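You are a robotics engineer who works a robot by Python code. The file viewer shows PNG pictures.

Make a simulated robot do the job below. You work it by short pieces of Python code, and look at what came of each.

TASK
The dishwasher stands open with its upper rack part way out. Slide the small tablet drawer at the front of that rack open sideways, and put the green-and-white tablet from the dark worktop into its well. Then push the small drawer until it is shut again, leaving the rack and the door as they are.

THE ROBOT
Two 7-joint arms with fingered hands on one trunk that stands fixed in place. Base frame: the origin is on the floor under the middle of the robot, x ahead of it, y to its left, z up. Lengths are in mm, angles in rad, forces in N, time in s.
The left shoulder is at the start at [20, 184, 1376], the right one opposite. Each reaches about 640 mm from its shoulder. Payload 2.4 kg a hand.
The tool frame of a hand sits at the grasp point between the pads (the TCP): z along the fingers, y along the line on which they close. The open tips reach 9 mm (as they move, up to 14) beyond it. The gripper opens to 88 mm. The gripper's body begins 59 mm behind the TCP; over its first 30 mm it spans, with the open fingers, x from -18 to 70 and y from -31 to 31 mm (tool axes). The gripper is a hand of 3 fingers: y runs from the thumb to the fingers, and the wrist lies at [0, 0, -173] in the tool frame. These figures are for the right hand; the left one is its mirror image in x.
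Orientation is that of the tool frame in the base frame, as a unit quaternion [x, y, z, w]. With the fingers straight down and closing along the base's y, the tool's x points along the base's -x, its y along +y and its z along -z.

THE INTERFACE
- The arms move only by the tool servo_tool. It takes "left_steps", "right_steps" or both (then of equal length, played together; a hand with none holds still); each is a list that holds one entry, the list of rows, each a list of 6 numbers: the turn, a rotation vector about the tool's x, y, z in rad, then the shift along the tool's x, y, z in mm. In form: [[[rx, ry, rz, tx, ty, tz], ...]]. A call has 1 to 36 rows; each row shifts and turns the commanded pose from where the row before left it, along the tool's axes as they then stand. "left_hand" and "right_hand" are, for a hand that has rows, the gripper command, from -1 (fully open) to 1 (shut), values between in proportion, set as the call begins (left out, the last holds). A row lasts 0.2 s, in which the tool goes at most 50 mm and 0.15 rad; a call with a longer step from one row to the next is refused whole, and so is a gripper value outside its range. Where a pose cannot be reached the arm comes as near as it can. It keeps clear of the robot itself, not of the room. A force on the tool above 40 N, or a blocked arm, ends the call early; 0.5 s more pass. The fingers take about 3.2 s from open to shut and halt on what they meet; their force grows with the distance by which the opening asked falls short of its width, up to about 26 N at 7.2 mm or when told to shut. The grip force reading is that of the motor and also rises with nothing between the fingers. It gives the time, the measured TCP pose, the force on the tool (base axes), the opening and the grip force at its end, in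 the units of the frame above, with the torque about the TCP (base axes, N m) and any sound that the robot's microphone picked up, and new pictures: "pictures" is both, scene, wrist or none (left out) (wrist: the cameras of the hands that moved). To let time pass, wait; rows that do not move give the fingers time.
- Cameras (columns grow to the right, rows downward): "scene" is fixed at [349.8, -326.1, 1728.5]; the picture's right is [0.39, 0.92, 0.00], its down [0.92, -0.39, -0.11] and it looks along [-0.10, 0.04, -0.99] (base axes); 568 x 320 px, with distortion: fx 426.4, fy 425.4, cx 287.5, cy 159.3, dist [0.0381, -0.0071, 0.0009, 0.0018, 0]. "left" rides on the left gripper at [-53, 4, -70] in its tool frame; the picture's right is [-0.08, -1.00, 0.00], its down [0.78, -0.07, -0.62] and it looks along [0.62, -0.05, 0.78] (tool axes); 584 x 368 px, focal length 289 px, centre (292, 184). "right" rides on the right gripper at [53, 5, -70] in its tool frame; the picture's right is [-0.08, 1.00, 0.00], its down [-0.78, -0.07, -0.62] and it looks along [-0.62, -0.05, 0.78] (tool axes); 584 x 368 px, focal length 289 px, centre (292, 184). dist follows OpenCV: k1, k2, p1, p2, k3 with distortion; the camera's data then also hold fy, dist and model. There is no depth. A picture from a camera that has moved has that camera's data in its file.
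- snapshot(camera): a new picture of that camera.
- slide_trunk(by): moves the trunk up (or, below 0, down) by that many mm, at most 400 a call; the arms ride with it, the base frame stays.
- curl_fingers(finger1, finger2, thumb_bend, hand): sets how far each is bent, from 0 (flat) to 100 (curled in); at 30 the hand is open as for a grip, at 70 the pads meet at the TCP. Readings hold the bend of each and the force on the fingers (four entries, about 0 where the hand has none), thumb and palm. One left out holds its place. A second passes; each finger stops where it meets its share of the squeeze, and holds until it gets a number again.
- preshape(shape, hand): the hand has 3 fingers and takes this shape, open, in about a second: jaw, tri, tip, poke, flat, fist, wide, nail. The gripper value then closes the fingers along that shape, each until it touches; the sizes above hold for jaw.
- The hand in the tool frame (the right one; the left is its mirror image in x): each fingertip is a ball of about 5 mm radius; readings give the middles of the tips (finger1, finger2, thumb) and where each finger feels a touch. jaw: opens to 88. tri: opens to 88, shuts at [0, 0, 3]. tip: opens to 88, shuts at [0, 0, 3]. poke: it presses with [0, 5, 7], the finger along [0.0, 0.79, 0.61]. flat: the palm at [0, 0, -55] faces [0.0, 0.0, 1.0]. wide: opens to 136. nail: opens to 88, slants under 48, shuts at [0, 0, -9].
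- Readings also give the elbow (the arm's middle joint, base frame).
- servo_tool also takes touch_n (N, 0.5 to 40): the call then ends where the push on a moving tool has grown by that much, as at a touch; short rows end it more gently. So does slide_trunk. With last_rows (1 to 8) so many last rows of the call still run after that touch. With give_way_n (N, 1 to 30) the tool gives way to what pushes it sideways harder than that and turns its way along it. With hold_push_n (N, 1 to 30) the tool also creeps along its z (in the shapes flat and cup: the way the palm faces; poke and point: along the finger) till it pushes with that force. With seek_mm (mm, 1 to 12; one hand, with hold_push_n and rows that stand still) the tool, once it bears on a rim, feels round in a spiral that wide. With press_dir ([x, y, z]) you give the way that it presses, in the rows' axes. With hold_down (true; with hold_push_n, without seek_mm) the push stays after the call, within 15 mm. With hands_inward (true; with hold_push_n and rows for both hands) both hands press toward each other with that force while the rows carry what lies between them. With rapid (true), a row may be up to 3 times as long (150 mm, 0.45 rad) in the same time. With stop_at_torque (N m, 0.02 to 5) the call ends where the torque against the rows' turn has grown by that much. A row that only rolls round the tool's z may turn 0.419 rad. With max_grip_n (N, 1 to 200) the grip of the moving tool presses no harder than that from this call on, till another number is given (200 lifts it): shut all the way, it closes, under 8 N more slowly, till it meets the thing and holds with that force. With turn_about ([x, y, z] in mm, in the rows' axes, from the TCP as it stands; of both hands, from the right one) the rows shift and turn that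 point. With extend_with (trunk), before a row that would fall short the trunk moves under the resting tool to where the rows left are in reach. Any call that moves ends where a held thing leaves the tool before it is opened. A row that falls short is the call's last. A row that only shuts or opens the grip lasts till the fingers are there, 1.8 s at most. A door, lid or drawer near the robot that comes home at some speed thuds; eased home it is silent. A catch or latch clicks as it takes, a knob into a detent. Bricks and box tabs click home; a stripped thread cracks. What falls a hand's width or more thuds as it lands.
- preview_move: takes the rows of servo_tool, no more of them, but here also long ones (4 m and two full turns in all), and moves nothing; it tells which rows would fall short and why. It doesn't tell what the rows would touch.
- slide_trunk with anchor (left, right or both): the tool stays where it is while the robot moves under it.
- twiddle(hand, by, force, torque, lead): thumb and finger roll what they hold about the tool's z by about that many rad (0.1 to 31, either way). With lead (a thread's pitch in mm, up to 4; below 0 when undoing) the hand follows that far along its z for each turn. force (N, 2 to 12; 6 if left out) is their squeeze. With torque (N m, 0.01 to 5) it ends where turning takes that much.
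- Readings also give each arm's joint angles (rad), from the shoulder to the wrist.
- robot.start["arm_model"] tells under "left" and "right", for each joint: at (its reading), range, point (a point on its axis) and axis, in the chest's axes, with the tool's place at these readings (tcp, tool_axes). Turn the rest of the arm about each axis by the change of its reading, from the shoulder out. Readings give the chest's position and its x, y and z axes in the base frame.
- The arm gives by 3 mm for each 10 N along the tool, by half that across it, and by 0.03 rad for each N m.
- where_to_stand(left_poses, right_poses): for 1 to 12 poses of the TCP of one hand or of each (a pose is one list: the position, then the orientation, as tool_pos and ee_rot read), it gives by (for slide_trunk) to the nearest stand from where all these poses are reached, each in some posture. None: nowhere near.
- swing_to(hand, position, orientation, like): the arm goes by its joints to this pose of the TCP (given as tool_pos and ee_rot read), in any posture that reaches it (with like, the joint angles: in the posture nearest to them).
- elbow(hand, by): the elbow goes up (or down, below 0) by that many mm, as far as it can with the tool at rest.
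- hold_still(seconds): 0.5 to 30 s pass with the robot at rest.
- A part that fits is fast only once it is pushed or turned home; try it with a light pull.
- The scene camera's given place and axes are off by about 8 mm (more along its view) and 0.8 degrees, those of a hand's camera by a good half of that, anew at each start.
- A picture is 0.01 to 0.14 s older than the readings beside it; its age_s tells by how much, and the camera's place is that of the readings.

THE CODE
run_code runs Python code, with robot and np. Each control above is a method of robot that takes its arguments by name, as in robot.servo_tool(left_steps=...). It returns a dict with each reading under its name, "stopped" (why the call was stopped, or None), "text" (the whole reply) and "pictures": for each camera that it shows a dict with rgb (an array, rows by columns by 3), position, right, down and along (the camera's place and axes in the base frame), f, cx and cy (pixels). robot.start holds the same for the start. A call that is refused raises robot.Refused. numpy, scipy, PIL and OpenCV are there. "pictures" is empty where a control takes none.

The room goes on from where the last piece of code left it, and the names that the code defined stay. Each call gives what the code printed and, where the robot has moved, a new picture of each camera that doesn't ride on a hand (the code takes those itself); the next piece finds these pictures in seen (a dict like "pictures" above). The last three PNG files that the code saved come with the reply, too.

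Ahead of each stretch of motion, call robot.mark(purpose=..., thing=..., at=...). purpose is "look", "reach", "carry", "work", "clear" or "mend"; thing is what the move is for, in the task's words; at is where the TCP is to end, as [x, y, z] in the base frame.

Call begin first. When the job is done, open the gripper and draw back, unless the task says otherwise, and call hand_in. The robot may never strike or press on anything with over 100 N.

Request:
begin()

```text
The code runs in /workdir/runs/start0.
t: 0.0
left_tool_pos: [223.7, -27.1, 1128.3]
left_ee_rot: [0.0, 1.0, -0.001, 0.001]
left_ft_force: [0.4, 0.0, -0.9]
left_ft_torque: [0.0, 0.02, -0.01]
left_gripper_width: 87.8
left_finger_force: 0.2
left_shape: jaw
left_bend: [30.0, 30.0, 30.0]
left_finger forces: [0.0, 0.1, 0.0, 0.0, 0.1, 0.0]
left_fingertips: [[-7.4, 49.0, 3.5], [8.1, 48.9, 3.5], [-0.6, -49.7, 2.7]]
left_joint angles: [1.751, 0.023, 1.1, 1.946, 1.574, 1.072, 0.309]
left_elbow: [255.7, 168.1, 1406.6]
right_tool_pos: [195.5, -260.9, 1185.2]
right_ee_rot: [0.0, 1.0, 0.0, -0.001]
right_ft_force: [0.0, -1.0, -0.1]
right_ft_torque: [-0.01, -0.02, -0.01]
right_gripper_width: 88.0
right_finger_force: 0.0
right_shape: jaw
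right_bend: [30.0, 30.0, 30.0]
right_finger forces: [0.1, 0.0, 0.0, 0.0, 0.1, 0.1]
right_fingertips: [[7.1, 48.4, 3.2], [-8.2, 48.6, 4.2], [-0.1, -50.9, 3.2]]
right_joint angles: [2.712, 0.279, -0.333, 2.51, -0.648, -0.168, -1.349]
right_elbow: [137.3, -256.1, 1571.9]
trunk travel left (down, up): [-589.0, 241.0]
chest position: [-1.2, -0.1, 1375.5]
chest axes: [[1.0, -0.0002, 0.0006], [0.0002, 1.0, 0.0002], [-0.0006, -0.0002, 1.0]]
at 0 s; pictures: scene
```

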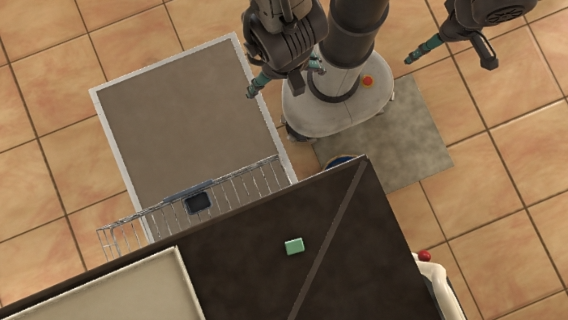

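```python
from PIL import Image
import cv2, json
print(robot.start.keys())
print(robot.start['arm_model'])
S={}
for c in ['scene','left','right']:
    r=robot.snapshot(camera=c)
    p=r['pictures'][c]; S[c]=p
    print(c,{k:v for k,v in p.items() if k!='rgb'})
    im=Image.fromarray(p['rgb']); k=3 if c=='scene' else 2
    im.resize((im.width*k,im.height*k),Image.LANCZOS).save(c+'.png')
```

```text
dict_keys(['stopped', 'text', 't', 'left_tool_pos', 'left_ee_rot', 'left_ft_force', 'left_ft_torque', 'left_gripper_width', 'left_finger_force', 'left_shape', 'left_bend', 'left_finger forces', 'left_fingertips', 'left_joint angles', 'left_elbow', 'right_tool_pos', 'right_ee_rot', 'right_ft_force', 'right_ft_torque', 'right_gripper_width', 'right_finger_force', 'right_shape', 'right_bend', 'right_finger forces', 'right_fingertips', 'right_joint angles', 'right_elbow', 'trunk travel left (down, up)', 'chest position', 'chest axes', 'pictures', 'arm_model'])
{'left': {'at': [1.75057, 0.02217, 1.09991, 1.94639, 1.57359, 1.07198, 0.30962], 'range': [[-1.15192, 2.96706], [-0.40143, 2.56563], [-2.56563, 2.56563], [0.03491, 2.51327], [-2.86234, 2.86234], [-2.00713, 2.00713], [-3.00197, 3.00197]], 'point': [[20.8, 123.5, 0.1], [20.8, 184.6, 0.0], [91.4, 186.2, 12.8], [258.7, 166.6, 31.1], [264.8, 99.4, -2.5], [224.6, -26.3, -74.2], [224.7, -26.4, -129.2]], 'axis': [[0.0, -1.0, 0.0002], [-0.1783, 0.0002, 0.984], [-0.9837, -0.0223, -0.1782], [0.1489, 0.4534, -0.8788], [0.2674, 0.8371, 0.4773], [0.9524, -0.3048, 0.0009], [-0.0005, 0.0015, 1.0]], 'slides': [False, False, False, False, False, False, False], 'tcp': [224.7, -26.5, -247.3], 'tool_axes': [[-1.0, 0.0001, -0.0005], [0.0001, 1.0, -0.0015], [0.0005, -0.0015, -1.0]]}, 'right': {'at': [2.71137, 0.27925, -0.33301, 2.50996, -0.64682,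 -0.16773, -1.34931], 'range': [[-1.15192, 2.96706], [-0.40143, 2.56563], [-2.56563, 2.56563], [0.03491, 2.51327], [-2.86234, 2.86234], [-2.00713, 2.00713], [-3.00197, 3.00197]], 'point': [[20.8, -122.9, 0.1], [20.8, -184.0, 0.1], [49.6, -203.8, 62.8], [138.3, -258.2, 196.6], [173.3, -266.5, 130.3], [197.4, -261.0, -17.8], [197.3, -261.0, -72.8]], 'axis': [[0.0, -1.0, 0.0002], [0.9086, -0.0001, -0.4176], [0.4014, -0.2754, 0.8735], [0.4058, 0.9085, 0.0999], [0.1608, 0.0367, -0.9863], [0.2184, -0.9759, -0.0007], [-0.0022, 0.0002, -1.0]], 'slides': [False, False, False, False, False, False, False], 'tcp': [197.0, -260.9, -190.8], 'tool_axes': [[-1.0, 0.0013, 0.0022], [0.0013, 1.0, 0.0002], [-0.0022, 0.0002, -1.0]]}}
scene {'position': array([ 349.8, -326.1, 1728.5]), 'right': array([0.3901, 0.9208, 0.    ]), 'down': array([ 0.9155, -0.3879, -0.1071]), 'along': array([-0.0986,  0.0418, -0.9942]), 'f': 426.4, 'cx': 287.5, 'cy': 159.3, 'fy': 425.4, 'dist': array([ 0.0381, -0.0071,  0.0009,  0.0018,  0.    ]), 'model': 'radial', 'age_s': 0.027}
left {'position': array([ 275. ,  -22.1, 1200.6]), 'right': array([ 0.0826, -0.9966,  0.0021]), 'down': array([-0.7817, -0.0634,  0.6204]), 'along': array([-0.6182, -0.0529, -0.7842]), 'f': 288.8, 'cx': 292.0, 'cy': 184.0, 'age_s': 0.041}
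right {'position': array([ 143.8, -256. , 1253.6]), 'right': array([ 8.570e-02,  9.964e-01, -3.000e-04]), 'down': array([ 0.7814, -0.067 ,  0.6204]), 'along': array([ 0.6181, -0.0535, -0.7843]), 'f': 288.8, 'cx': 292.0, 'cy': 184.0, 'age_s': 0.038}
at 0 s; pictures: scene.png, left.png, right.png
```

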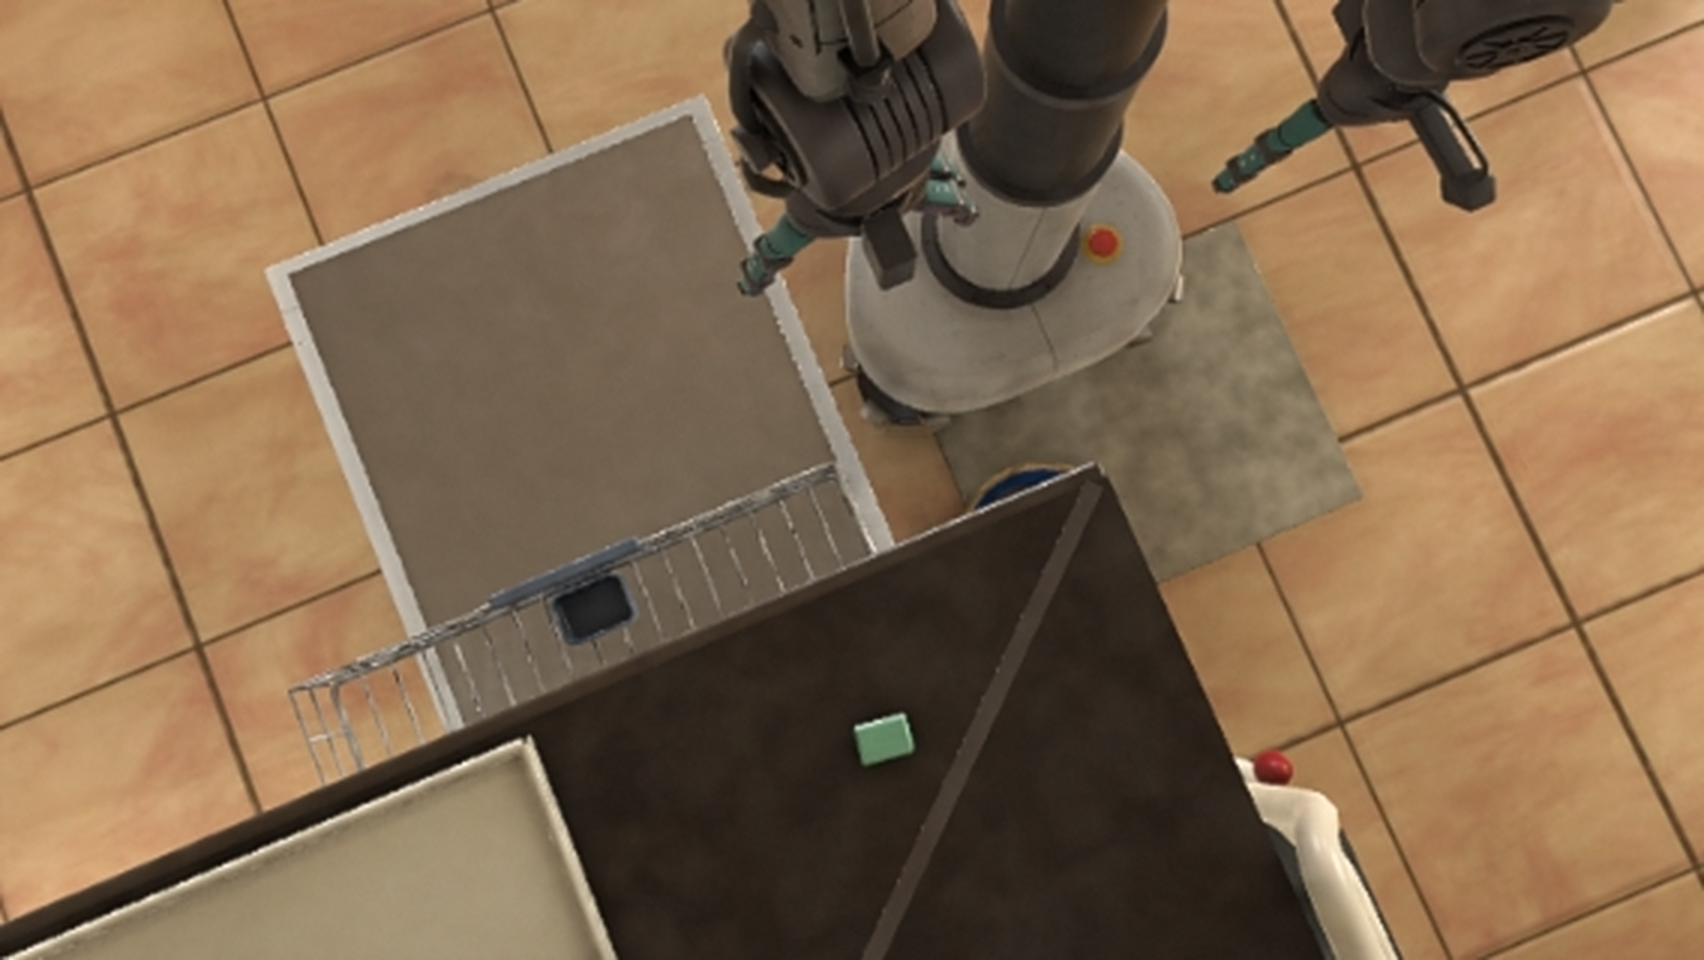

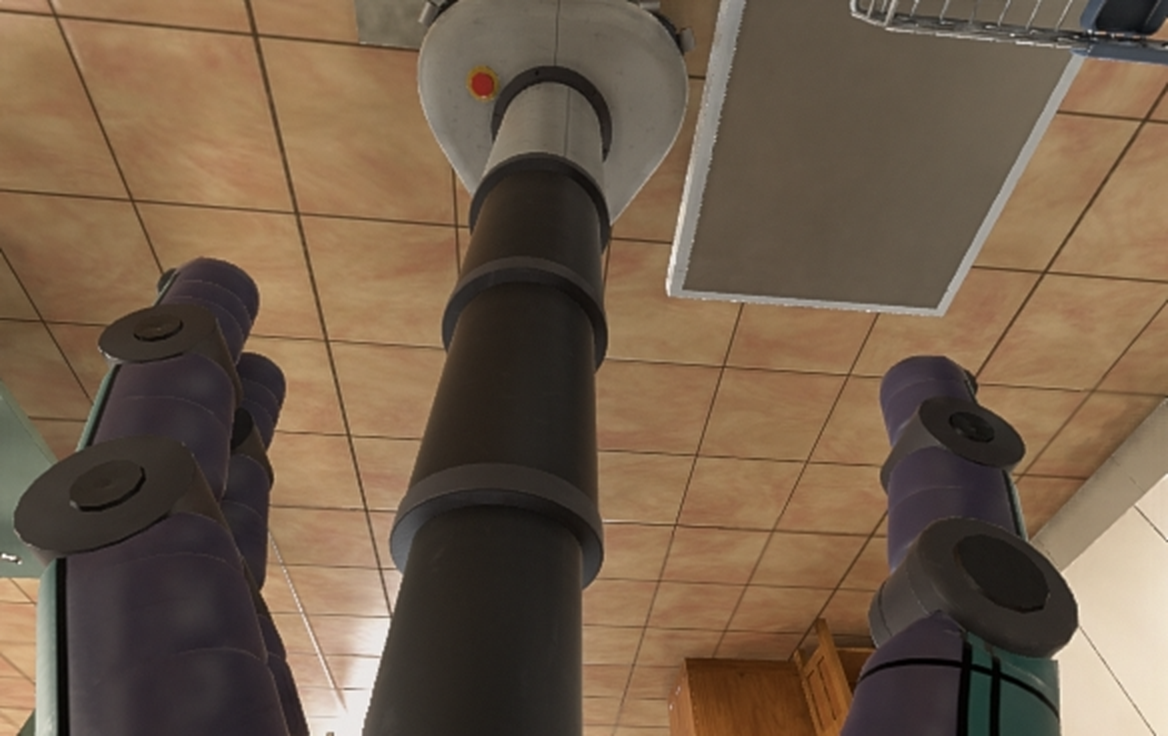

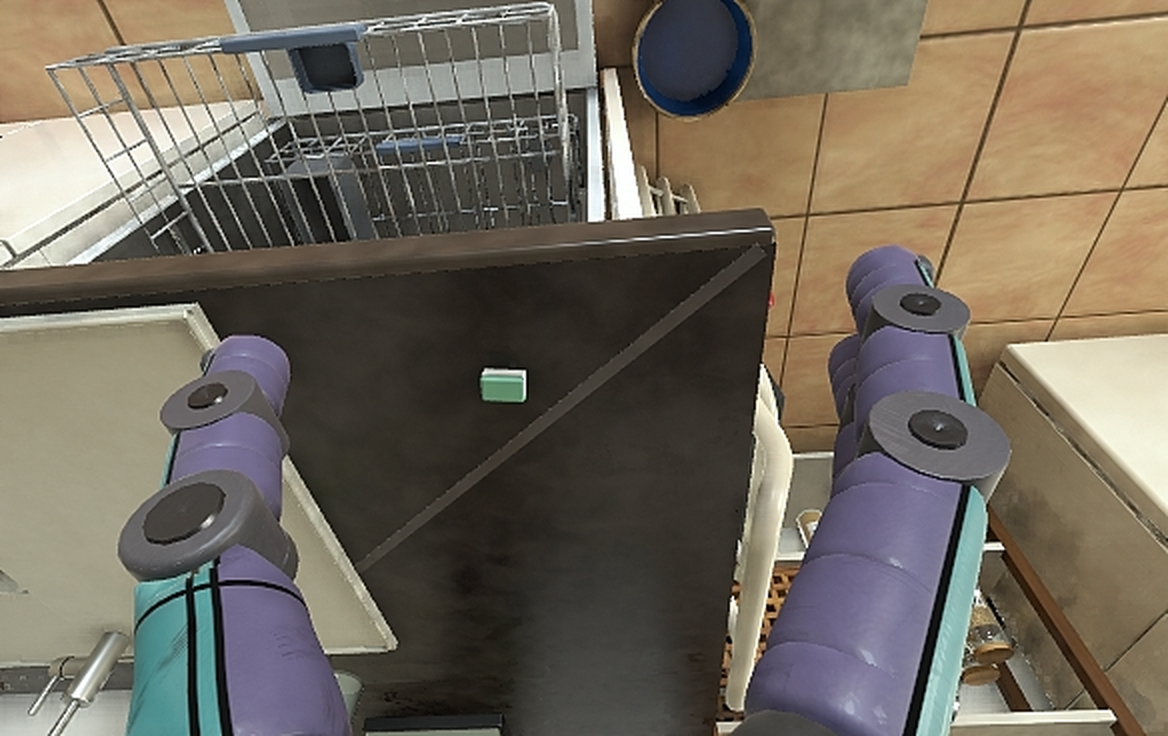

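```python
def crop(p,x0,y0,x1,y1,k,name,gamma=1.0,grid=10):
    from PIL import ImageDraw
    a=p['rgb'][y0:y1,x0:x1].astype(float)/255
    a=(a**gamma*255).astype(np.uint8)
    im=Image.fromarray(a).resize(((x1-x0)*k,(y1-y0)*k),Image.BICUBIC)
    d=ImageDraw.Draw(im)
    for x in range((x0//grid+1)*grid,x1,grid):
        X=(x-x0+0.5)*k; d.line([X,0,X,8],fill='red'); d.text((X+2,8),str(x),fill='yellow')
    for y in range((y0//grid+1)*grid,y1,grid):
        Y=(y-y0+0.5)*k; d.line([0,Y,8,Y],fill='red'); d.text((10,Y-5),str(y),fill='yellow')
    im.save(name)
def ray(p,u,v):
    if 'dist' in p:
        K=np.array([[p['f'],0,p['cx']],[0,p['fy'],p['cy']],[0,0,1]])
        x,y=cv2.undistortPoints(np.array([[[u,v]]],float),K,np.array(p['dist']))[0,0]
    else:
        x=(u-p['cx'])/p['f']; y=(v-p['cy'])/p['f']
    d=x*np.array(p['right'])+y*np.array(p['down'])+np.array(p['along'])
    return np.array(p['position'],float),d/np.linalg.norm(d)
def atz(p,u,v,z):
    o,d=ray(p,u,v); return o+d*(z-o[2])/d[2]
def tri(*obs):
    A=np.zeros((3,3));b=np.zeros(3);R=[]
    for p,u,v in obs:
        o,d=ray(p,u,v);M=np.eye(3)-np.outer(d,d);A+=M;b+=M@o;R.append((o,M))
    X=np.linalg.solve(A,b)
    return X.round(1),[round(float(np.linalg.norm(M@(X-o))),1) for o,M in R]
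def proj(p,X):
    d=np.array(X,float)-p['position']
    x=d@p['right']/(d@p['along']);y=d@p['down']/(d@p['along'])
    if 'dist' in p:
        k1,k2,p1,p2,k3=p['dist'];r2=x*x+y*y;s=1+k1*r2+k2*r2*r2
        x,y=x*s+2*p1*x*y+p2*(r2+2*x*x),y*s+p1*(r2+2*y*y)+2*p2*x*y
    return np.array([p['cx']+p['f']*x,p['cy']+p.get('fy',p['f'])*y])
crop(S['scene'],150,165,240,225,14,'a.png',0.7)
crop(S['right'],100,0,200,60,13,'b.png',0.7)
crop(S['left'],500,0,584,50,14,'c.png',0.7)
```

```text
at 0 s; pictures: a.png, b.png, c.png
```

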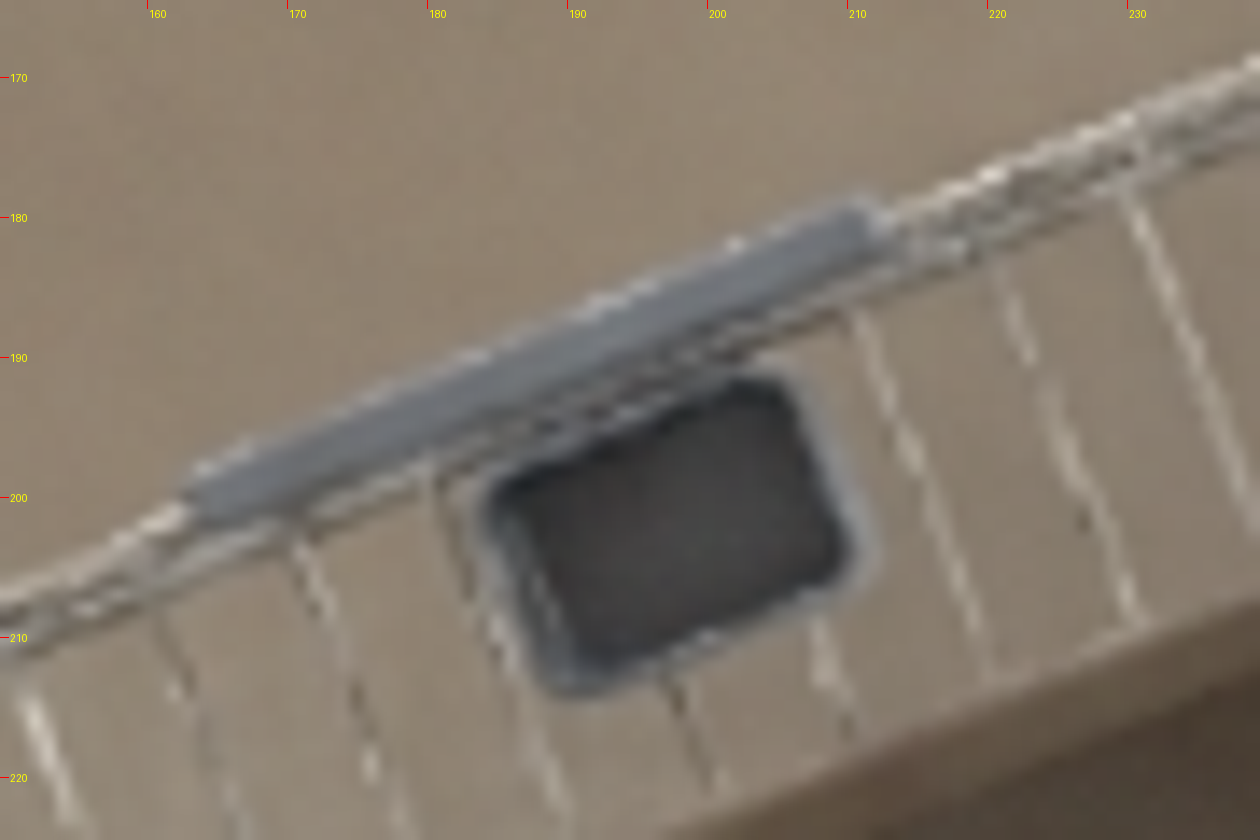

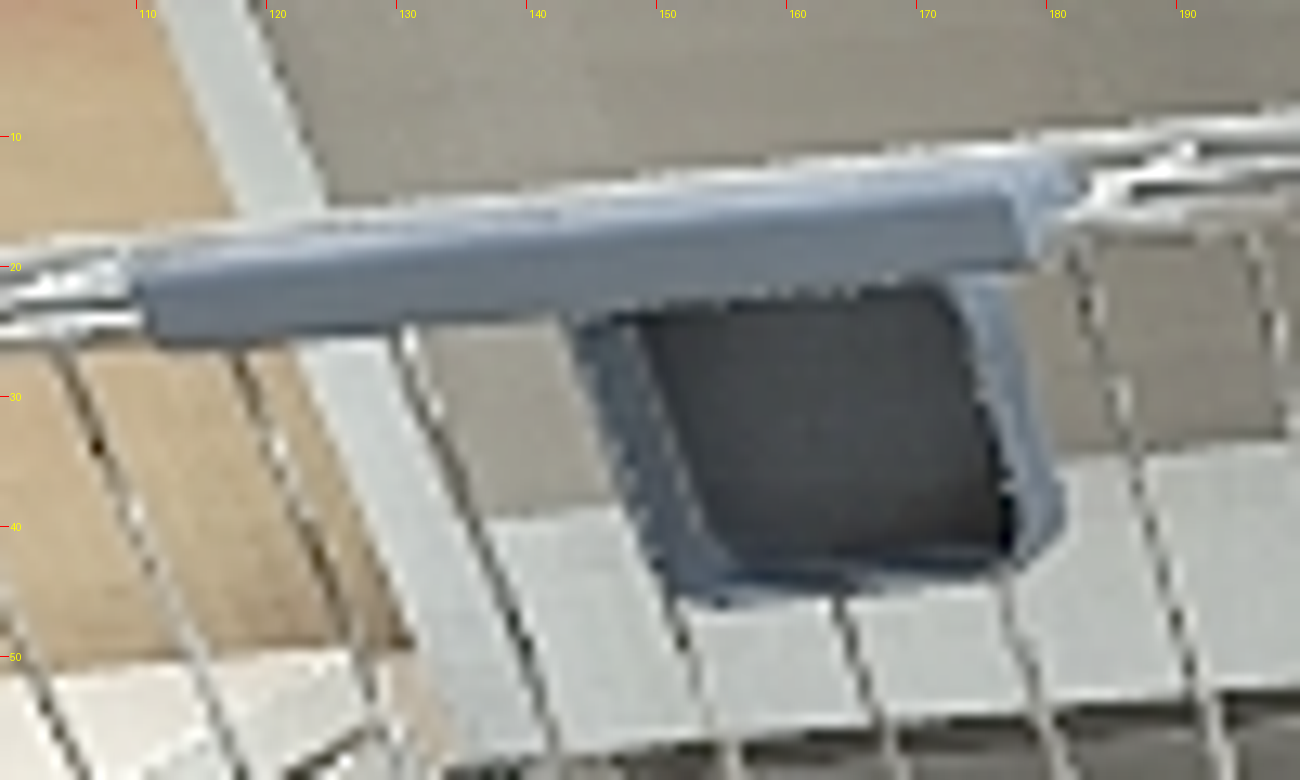

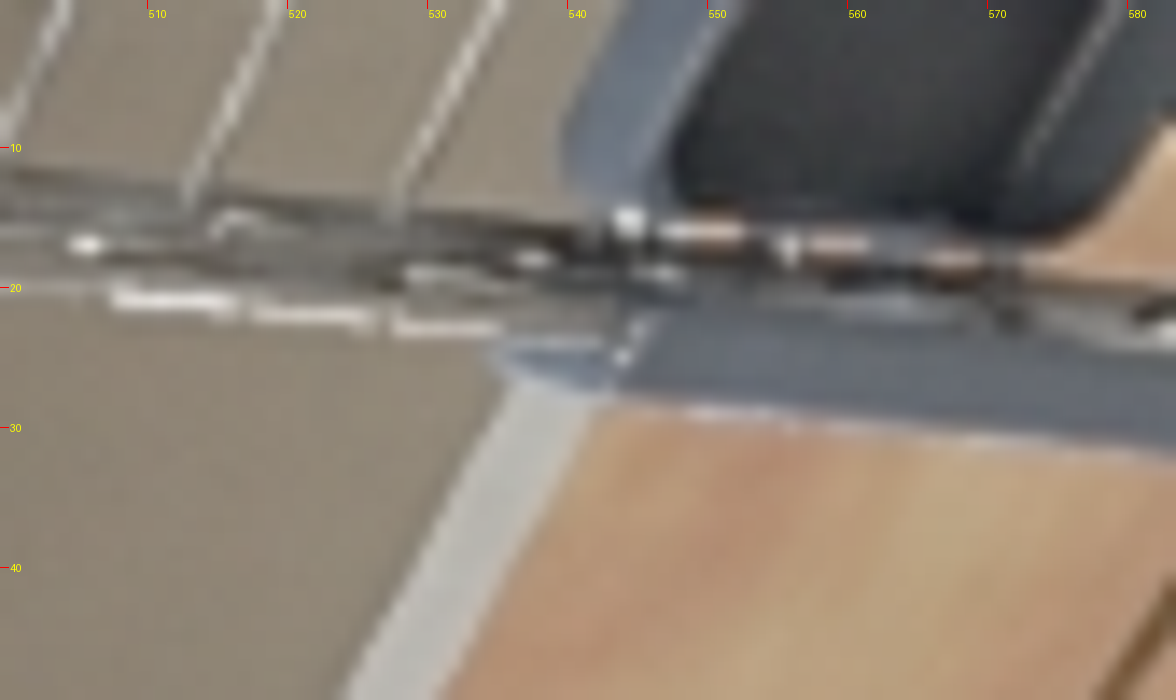

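```python
s,l,r=S['scene'],S['left'],S['right']
print('bar +y end top near',tri((s,211,178.5),(r,177.5,14.5),(l,543,27.5)))
print('bar +y end top far',tri((s,213,183),(r,179,20),(l,546,21)))
print('bar -y end top far',tri((s,164.5,202.5),(r,112,26.5)))
print('bar -y end top near',tri((s,162.5,198),(r,109.5,21)))
print('box +y far top',tri((s,210.5,205.5),(r,178,43)))
print('box -y far top',tri((s,189,214.5),(r,152,46.5)))
print('box +y near top',tri((s,205.5,190.5),(l,546,14)))
print('box -y near top',tri((s,183,199.5),(l,577,17)))
print('tablet',tri((s,294.5,246.5),(r,251.5,194)))
print('worktop corner',tri((s,366,154.5),(r,387,114)))
print('rack corner',tri((s,97,230),(r,24,34)))
print('rack corner',tri((s,277.5,155),(r,277,4),(l,426,7)))
print('tray corner',tri((s,176,246),(r,98,152)))
crop(S['scene'],270,230,320,265,20,'a.png',0.7)
crop(S['right'],225,170,280,215,20,'b.png',0.7)
crop(S['right'],0,0,330,160,5,'c.png',0.7,20)
```

```text
bar +y end top near (array([ 211. , -481.3,  621.4]), [2.4, 1.9, 0.9])
bar +y end top far (array([ 221.7, -482.1,  618.4]), [0.4, 0.9, 0.6])
bar -y end top far (array([ 220.7, -613.7,  625.5]), [0.9, 0.9])
bar -y end top near (array([ 209.7, -612. ,  630.8]), [2.2, 2.2])
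box +y far top (array([ 270.3, -516.6,  571.8]), [1.1, 1.1])
box -y far top (array([ 271.3, -577.5,  570.8]), [2.9, 2.9])
box +y near top (array([ 227. , -515.9,  565.6]), [0.8, 0.8])
box -y near top (array([ 226.2, -581.6,  562.4]), [1.5, 1.5])
tablet (array([ 426.2, -343.7,  913.2]), [0.5, 0.5])
worktop corner (array([ 318.5, -145.3,  896.2]), [0.3, 0.3])
rack corner (array([ 218.6, -797.5,  619.8]), [1.5, 1.5])
rack corner (array([ 216.2, -294.7,  542. ]), [6.7, 4.5, 3.1])
tray corner (array([ 338.4, -550.9,  902.7]), [0.6, 0.6])
at 0 s; pictures: a.png, b.png, c.png
```

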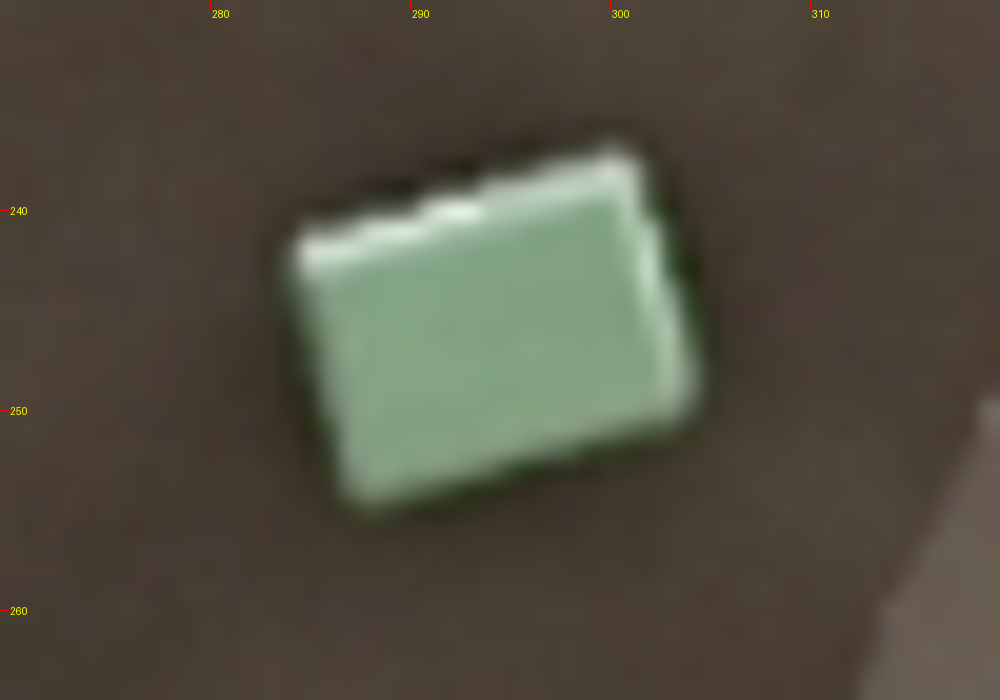

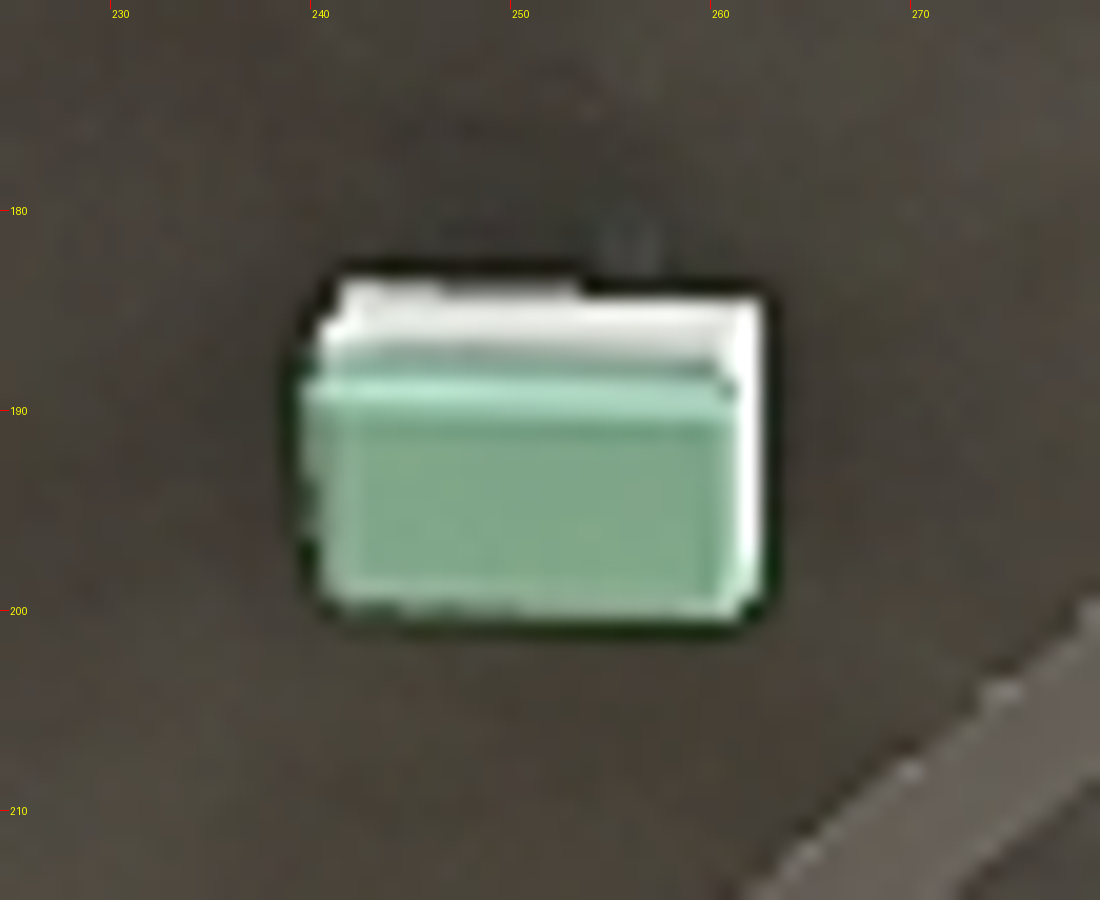

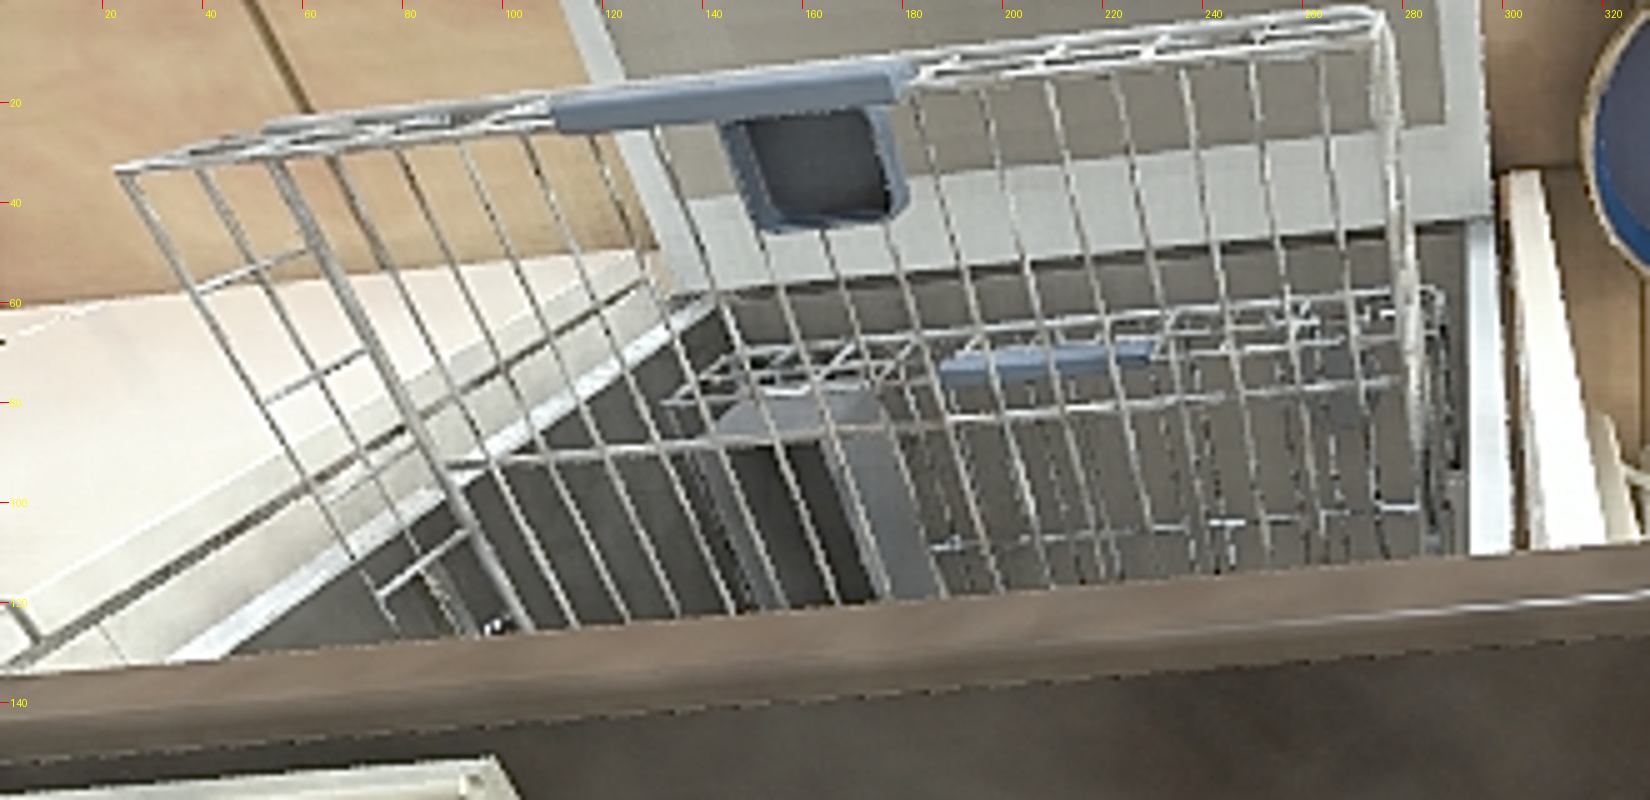

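```python
from scipy.spatial.transform import Rotation as Rot, Slerp
Q0=[0,1,0,0]
def tilt(ax,deg,q=Q0): return (Rot.from_euler(ax,deg,degrees=True)*Rot.from_quat(q)).as_quat().tolist()
def wts(poses):
    try:
        o=robot.where_to_stand(right_poses=[list(map(float,p))+list(map(float,q)) for p,q in poses]); return o['text']
    except robot.Refused as e: return 'REF '+str(e)
for y in [-420,-480,-548,-580,-610,-650]:
    for t in [0,-15,-30]:
        print(y,t,wts([([248,y,558],tilt('x',t)),([248,y,660],tilt('x',t))]))
print(wts([([426,-344,908],Q0),([426,-344,980],Q0)]))
print(wts([([426,-344,908],tilt('z',-90)),([426,-344,980],tilt('z',-90))]))
print(wts([([426,-344,908],tilt('z',90)),([426,-344,980],tilt('z',90))]))
for uv in [(284,241.5),(301,237),(304.3,250.3),(287.3,255)]: print(atz(s,*uv,913))
```

```text
-420 0 by: -500.0
-420 -15 by: -500.0
-420 -30 by: -500.0
-480 0 by: -500.0
-480 -15 by: -500.0
-480 -30 by: -500.0
-548 0 by: None
-548 -15 by: -500.0
-548 -30 by: -500.0
-580 0 by: None
-580 -15 by: None
-580 -30 by: -500.0
-610 0 by: None
-610 -15 by: None
-610 -30 by: None
-650 0 by: None
-650 -15 by: None
-650 -30 by: None
by: None
by: None
by: None
[ 409.86119194 -358.73944969  913.        ]
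[ 414.64315322 -325.99544973  913.        ]
[ 439.64721017 -329.99134897  913.        ]
[ 435.19391485 -362.74903302  913.        ]
at 0 s; pictures: scene
```

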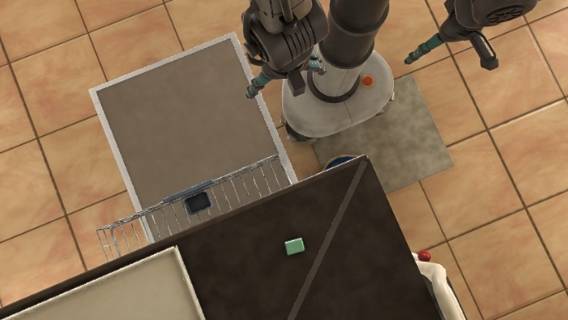

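```python
from scipy.optimize import least_squares
AM=robot.start['arm_model']['right']
q_at=np.array(AM['at']);PT=np.array(AM['point']);AX=np.array(AM['axis']);RG=np.array(AM['range'])
def fk(q,chest):
    R=np.eye(3);t=np.zeros(3);pts=[]
    for i in range(7):
        pts.append(R@PT[i]+t+chest)
        Ri=Rot.from_rotvec(AX[i]/np.linalg.norm(AX[i])*(q[i]-q_at[i])).as_matrix()
        t=R@(PT[i]-Ri@PT[i])+t;R=R@Ri
    return R@np.array(AM['tcp'])+t+chest,R@np.array(AM['tool_axes']).T,np.array(pts)
def ik(p,quat,cz,q0=None,n=8):
    chest=np.array([-1.2,-0.1,cz]);Rt=Rot.from_quat(quat).as_matrix();out=[]
    rng=np.random.default_rng(0)
    for k in range(n):
        qs=np.clip(q_at if q0 is None else q0,RG[:,0]+.02,RG[:,1]-.02) if k==0 else rng.uniform(RG[:,0],RG[:,1])
        def f(q):
            P,R,_=fk(q,chest);return np.r_[P-p,200*Rot.from_matrix(Rt.T@R).as_rotvec(),0.3*(q-qs)]
        o=least_squares(f,qs,bounds=(RG[:,0],RG[:,1]),max_nfev=80)
        out.append((round(float(np.linalg.norm(o.fun[:6])),1),o.x.round(2),fk(o.x,chest)[2][3].round()))
    return out
print(np.linalg.norm(PT[3]-PT[1]),np.linalg.norm(PT[5]-PT[3]))
for q4 in [0.035,0.3,0.6,0.9,1.2]:
    q=q_at.copy();q[3]=q4;pp=fk(q,np.zeros(3))[2];print(q4,np.linalg.norm(pp[5]-pp[1]))
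for nm,p,q,cz in [('tab',[426,-344,908],Q0,1150),('dr',[248,-548,558],Q0,830),('dr',[248,-548,558],Q0,790)]:
    print(nm,cz)
    for o in ik(np.array(p),q,cz): print('  ',o)
for t in [0,-10,-20,-30]:
    for yaw in [0,-90,90]:
        print(t,yaw,wts([([426,-344,908],tilt('y',t,tilt('z',yaw)))]))
```

```text
240.67434429120192 222.41405081514074
0.035 460.9581165619546
0.3 462.7809197668434
0.6 455.07320666850705
0.9 437.1626811188907
1.2 409.4538087082676
tab 1150
   (0.0, array([ 1.83,  0.46,  0.13,  0.83, -0.28, -1.  , -1.83]), array([ 235., -287., 1180.]))
   (14.2, array([ 1.39,  0.36, -2.57,  0.03, -0.51,  1.48,  1.19]), array([ 239., -282., 1132.]))
   (90.2, array([ 0.68,  0.32, -2.57,  1.28, -2.86, -1.93, -2.1 ]), array([ 177., -272.,  991.]))
   (0.0, array([ 1.58,  0.74,  1.14,  0.83, -1.27, -1.26, -1.53]), array([ 212., -328., 1140.]))
   (0.0, array([1.12, 0.68, 2.31, 0.83, 1.02, 1.64, 1.56]), array([ 205., -320., 1079.]))
   (0.0, array([ 1.81,  0.27, -0.31,  0.83, -2.86,  1.  ,  1.08]), array([ 247., -256., 1180.]))
   (0.0, array([ 1.43,  0.77,  1.51,  0.83, -1.53, -1.38, -1.51]), array([ 208., -331., 1122.]))
   (0.0, array([ 1.59,  0.02, -1.11,  0.83, -1.91,  1.25,  0.78]), array([ 259., -211., 1143.]))
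dr 830
   (0.0, array([ 1.94,  1.12,  0.01,  0.85, -0.42, -0.93, -2.4 ]), array([ 127., -399.,  843.]))
   (0.0, array([ 0.53,  0.83, -2.57,  0.85,  0.27,  1.77,  0.68]), array([ 115., -371.,  712.]))
   (494.6, array([ 2.7 ,  1.36,  2.57,  2.51, -2.86,  2.01, -2.83]), array([  27., -415.,  897.]))
   (0.0, array([ 1.37,  1.37,  1.28,  0.85, -1.26, -1.18, -2.15]), array([  88., -414.,  808.]))
   (0.0, array([0.58, 1.31, 2.47, 0.85, 1.46, 1.37, 1.01]), array([  79., -411.,  777.]))
   (0.0, array([ 1.85,  0.9 , -0.44,  0.85, -2.86,  0.92,  0.44]), array([ 160., -379.,  845.]))
   (0.0, array([ 0.85,  1.36,  2.02,  0.85, -1.5 , -1.29, -2.13]), array([  82., -413.,  791.]))
   (0.0, array([ 1.49,  0.63, -1.09,  0.85, -1.83,  1.2 ,  0.12]), array([ 197., -344.,  804.]))
dr 790
   (0.0, array([ 2.23,  1.12, -0.16,  0.94, -0.53, -1.  , -2.34]), array([ 115., -401.,  832.]))
   (0.0, array([ 0.58,  0.87, -2.57,  0.94,  0.25,  1.91,  0.68]), array([ 117., -375.,  681.]))
   (473.8, array([ 2.61,  1.29,  2.57,  2.51, -2.86,  2.01, -2.79]), array([  41., -410.,  870.]))
   (0.0, array([ 1.48,  1.45,  1.36,  0.94, -1.4 , -1.33, -2.09]), array([  74., -418.,  780.]))
   (0.0, array([0.68, 1.41, 2.4 , 0.94, 1.5 , 1.46, 1.05]), array([  70., -417.,  758.]))
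   (0.0, array([ 2.04,  0.85, -0.6 ,  0.94, -2.86,  0.96,  0.43]), array([ 160., -374.,  837.]))
   (0.0, array([ 0.86,  1.43,  2.15,  0.94, -1.57, -1.42, -2.08]), array([  71., -418.,  765.]))
   (0.0, array([ 1.62,  0.59, -1.2 ,  0.94, -1.84,  1.27,  0.08]), array([ 205., -338.,  789.]))
0 0 by: -300.0
0 -90 by: -300.0
0 90 by: -300.0
-10 0 by: -300.0
-10 -90 by: -300.0
-10 90 by: -300.0
-20 0 by: -300.0
-20 -90 by: -300.0
-20 90 by: -300.0
-30 0 by: -300.0
-30 -90 by: -300.0
-30 90 by: -300.0
at 0 s; pictures: scene
```

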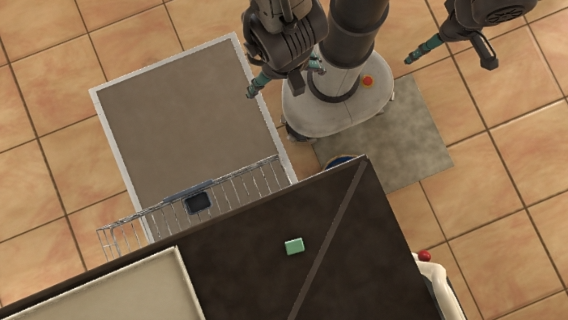

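```python
last=robot.start
def pose(): return np.array(last['right_tool_pos'],float),Rot.from_quat(last['right_ee_rot'])
def Y(deg,tx=0,ty=0): return Rot.from_euler('y',ty,degrees=True)*Rot.from_euler('x',tx,degrees=True)*Rot.from_euler('z',deg,degrees=True)*Rot.from_quat(Q0)
def rows_from(poses,p0=None,R0=None):
    if p0 is None: p0,R0=pose()
    rows=[]
    for p,R in poses:
        rows.append([float(v) for v in np.r_[(R0.inv()*R).as_rotvec(),R0.inv().apply(p-p0)]]);p0,R0=p,R
    return rows
def line(p1,R1=None,v=35,w=0.12,ease=True,p0=None,R0=None):
    if p0 is None: p0,R0=pose()
    p1=np.array(p1,float);R1=R0 if R1 is None else R1
    n=max(np.linalg.norm(p1-p0)/v,(R0.inv()*R1).magnitude()/w,1)
    n=int(np.ceil(n))
    wts_=np.ones(n)
    if ease and n>=2: wts_=np.r_[0.33,0.67,np.ones(n-2),0.67,0.33]
    ts=np.clip(np.cumsum(wts_)/wts_.sum(),0,1)
    sl=Slerp([0,1],Rot.concatenate([R0,R1]))
    return [(p0+(p1-p0)*t,sl(t)) for t in ts]
def show(o):
    global last; last=o
    R=Rot.from_quat(o['right_ee_rot'])*Rot.from_quat(Q0).inv()
    print('t',o['t'],'stopped',o['stopped'],'pos',o['right_tool_pos'],'zxy',R.as_euler('zxy',degrees=True).round(1),'F',o['right_ft_force'],'T',o['right_ft_torque'],'w',o['right_gripper_width'],'gf',o['right_finger_force'])
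    print('   q',o['right_joint angles'],'elbow',o['right_elbow'],'chest',o['chest position'],'ff',o['right_finger forces'],'tips',o['right_fingertips'],'L',o['left_tool_pos'])
    ex={k:v for k,v in o.items() if k not in robot.start}
    if ex: print('   ',ex)
    return o
def go(poses,**kw): return show(robot.servo_tool(right_steps=[rows_from(poses)],**kw))
def prev(poses): print(robot.preview_move(right_steps=[rows_from(poses)])['text'])
def snap(c='right',name=None,k=2,gamma=0.8):
    p=robot.snapshot(camera=c)['pictures'][c]
    if name: crop(p,0,0,p['rgb'].shape[1],p['rgb'].shape[0],k,name,gamma,50)
    return p
P=line([232,-450,1260],Y(-90))
prev(P)
```

```text
every row is in reach
right fingertips at the last pose, as now bent (base frame): [[282.0, -442.0, 1256.0], [282.0, -458.0, 1256.0], [183.0, -450.0, 1257.0]]
at 0 s; pictures: scene
```

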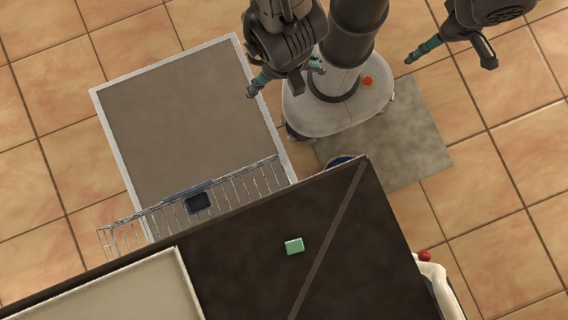

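```python
robot.mark(purpose='reach',thing='small tablet drawer',at=[232,-450,860])
go(P)
show(robot.slide_trunk(by=-400))
r1=snap('right','a.png'); l1=snap('left','b.png')
```

```text
t 4.3 stopped None pos [232.2, -448.7, 1260.2] zxy [-90.1   0.3  -0.3] F [-0.3, -0.6, -0.6] T [0.01, -0.04, -0.01] w 88.0 gf 0.1
   q [2.786, 0.501, -0.768, 1.684, -0.099, -0.859, -0.817] elbow [106.6, -316.1, 1556.9] chest [-1.2, -0.1, 1375.5] ff [0.1, 0.1, 0.1, 0.0, 0.0, 0.1] tips [[7.1, 48.4, 3.2], [-8.2, 48.6, 4.2], [-0.1, -50.9, 3.2]] L [223.9, -27.3, 1128.3]
    {"right joints allow a turn about the tool's z of": [4.712, -2.443]}
t 9.8 stopped None pos [232.5, -451.0, 861.4] zxy [-90.1   0.3  -0.3] F [0.5, -0.7, 0.3] T [0.04, -0.03, -0.02] w 88.0 gf 0.1
   q [2.775, 0.49, -0.773, 1.684, -0.077, -0.857, -0.834] elbow [113.4, -313.6, 1158.8] chest [-1.0, -0.3, 976.9] ff [0.0, 0.0, 0.1, 0.0, 0.0, 0.1] tips [[7.1, 48.4, 3.2], [-8.2, 48.6, 4.2], [-0.1, -50.9, 3.2]] L [223.2, -27.9, 730.4]
at 10 s; pictures: scene, a.png, b.png
```

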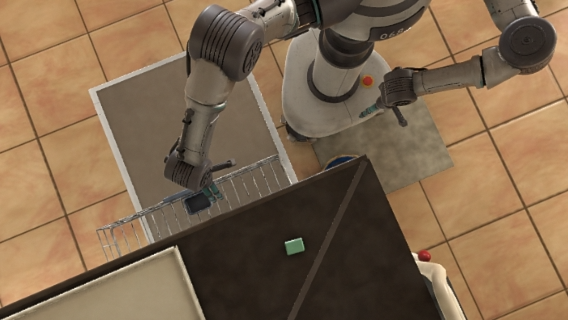

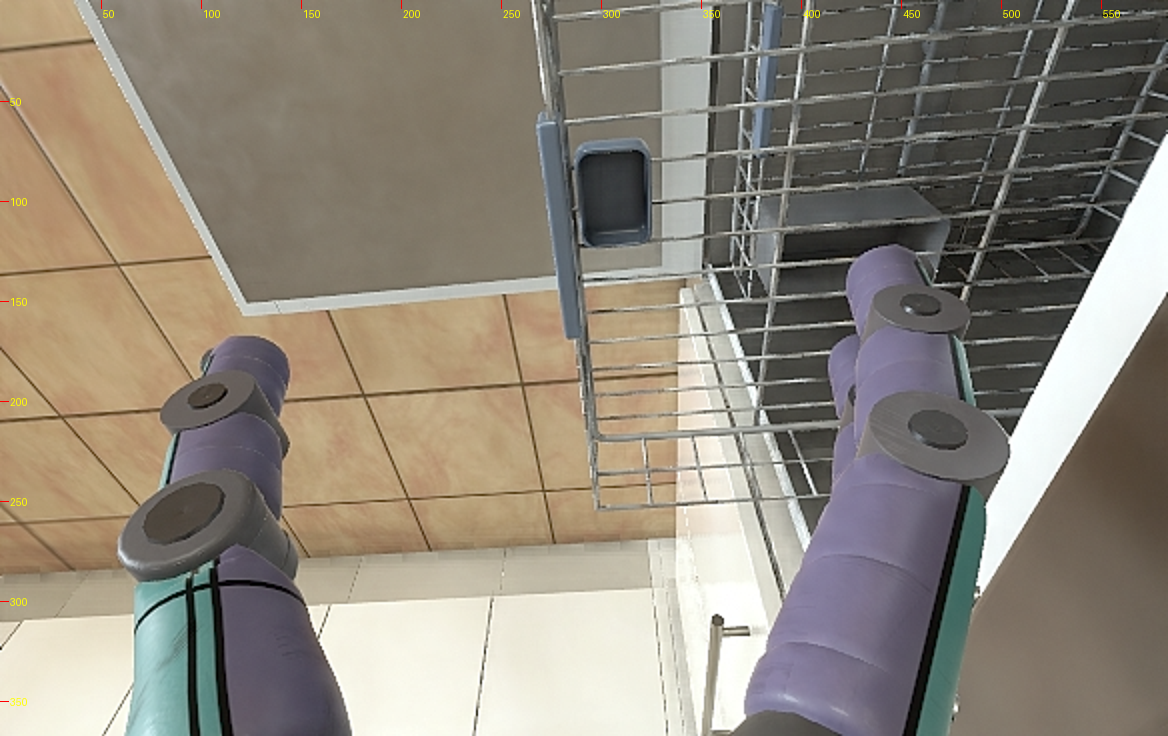

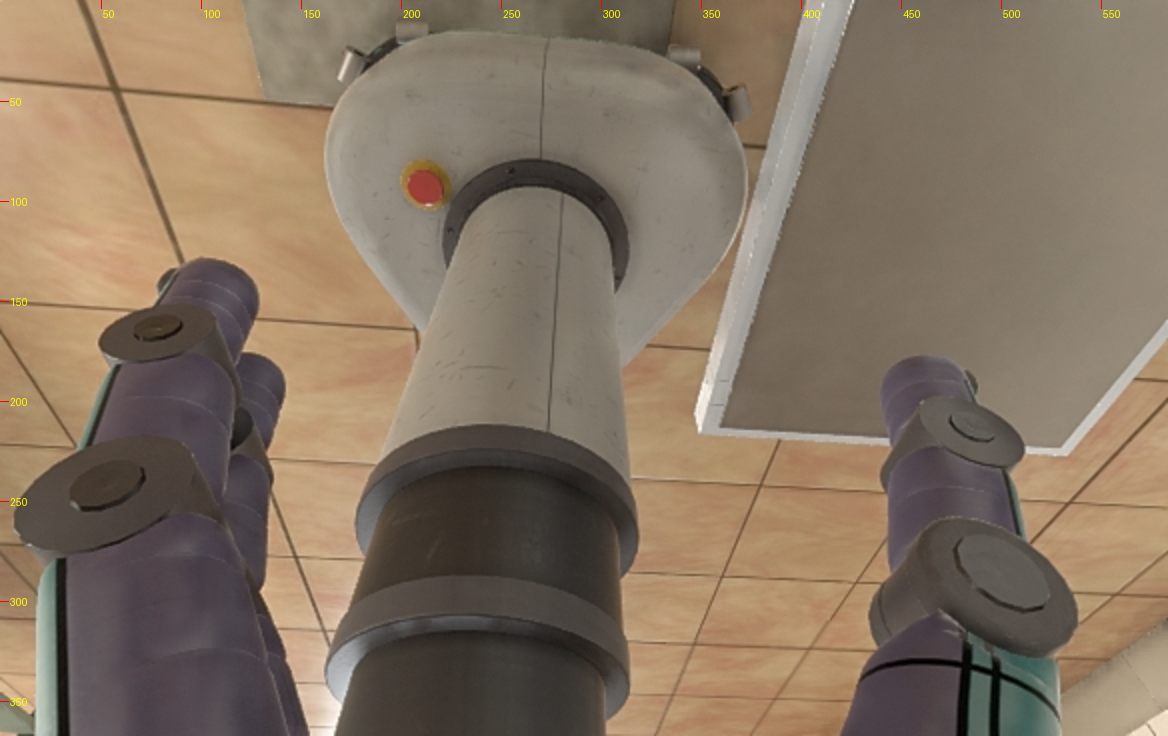

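```python
crop(r1,255,45,345,180,8,'a.png',0.7)
robot.mark(purpose='reach',thing='small tablet drawer',at=[232,-451,705])
show(robot.slide_trunk(by=-156))
r2=snap('right','b.png')
u,v=proj(r2,[248,-548,565]).astype(int)
crop(r2,u-70,v-65,u+60,v+65,8,'c.png',0.7)
```

```text
t 12.3 stopped None pos [232.6, -451.5, 705.3] zxy [-90.1   0.3  -0.3] F [1.0, 0.4, -0.6] T [-0.02, -0.03, -0.02] w 88.0 gf 0.0
   q [2.779, 0.494, -0.77, 1.681, -0.086, -0.86, -0.827] elbow [107.8, -314.9, 1003.1] chest [-0.3, -0.1, 819.7] ff [0.0, 0.0, 0.0, 0.0, 0.0, 0.1] tips [[7.1, 48.4, 3.2], [-8.2, 48.6, 4.2], [-0.1, -50.9, 3.2]] L [223.2, -27.8, 574.8]
at 12 s; pictures: scene, a.png, b.png, c.png
```

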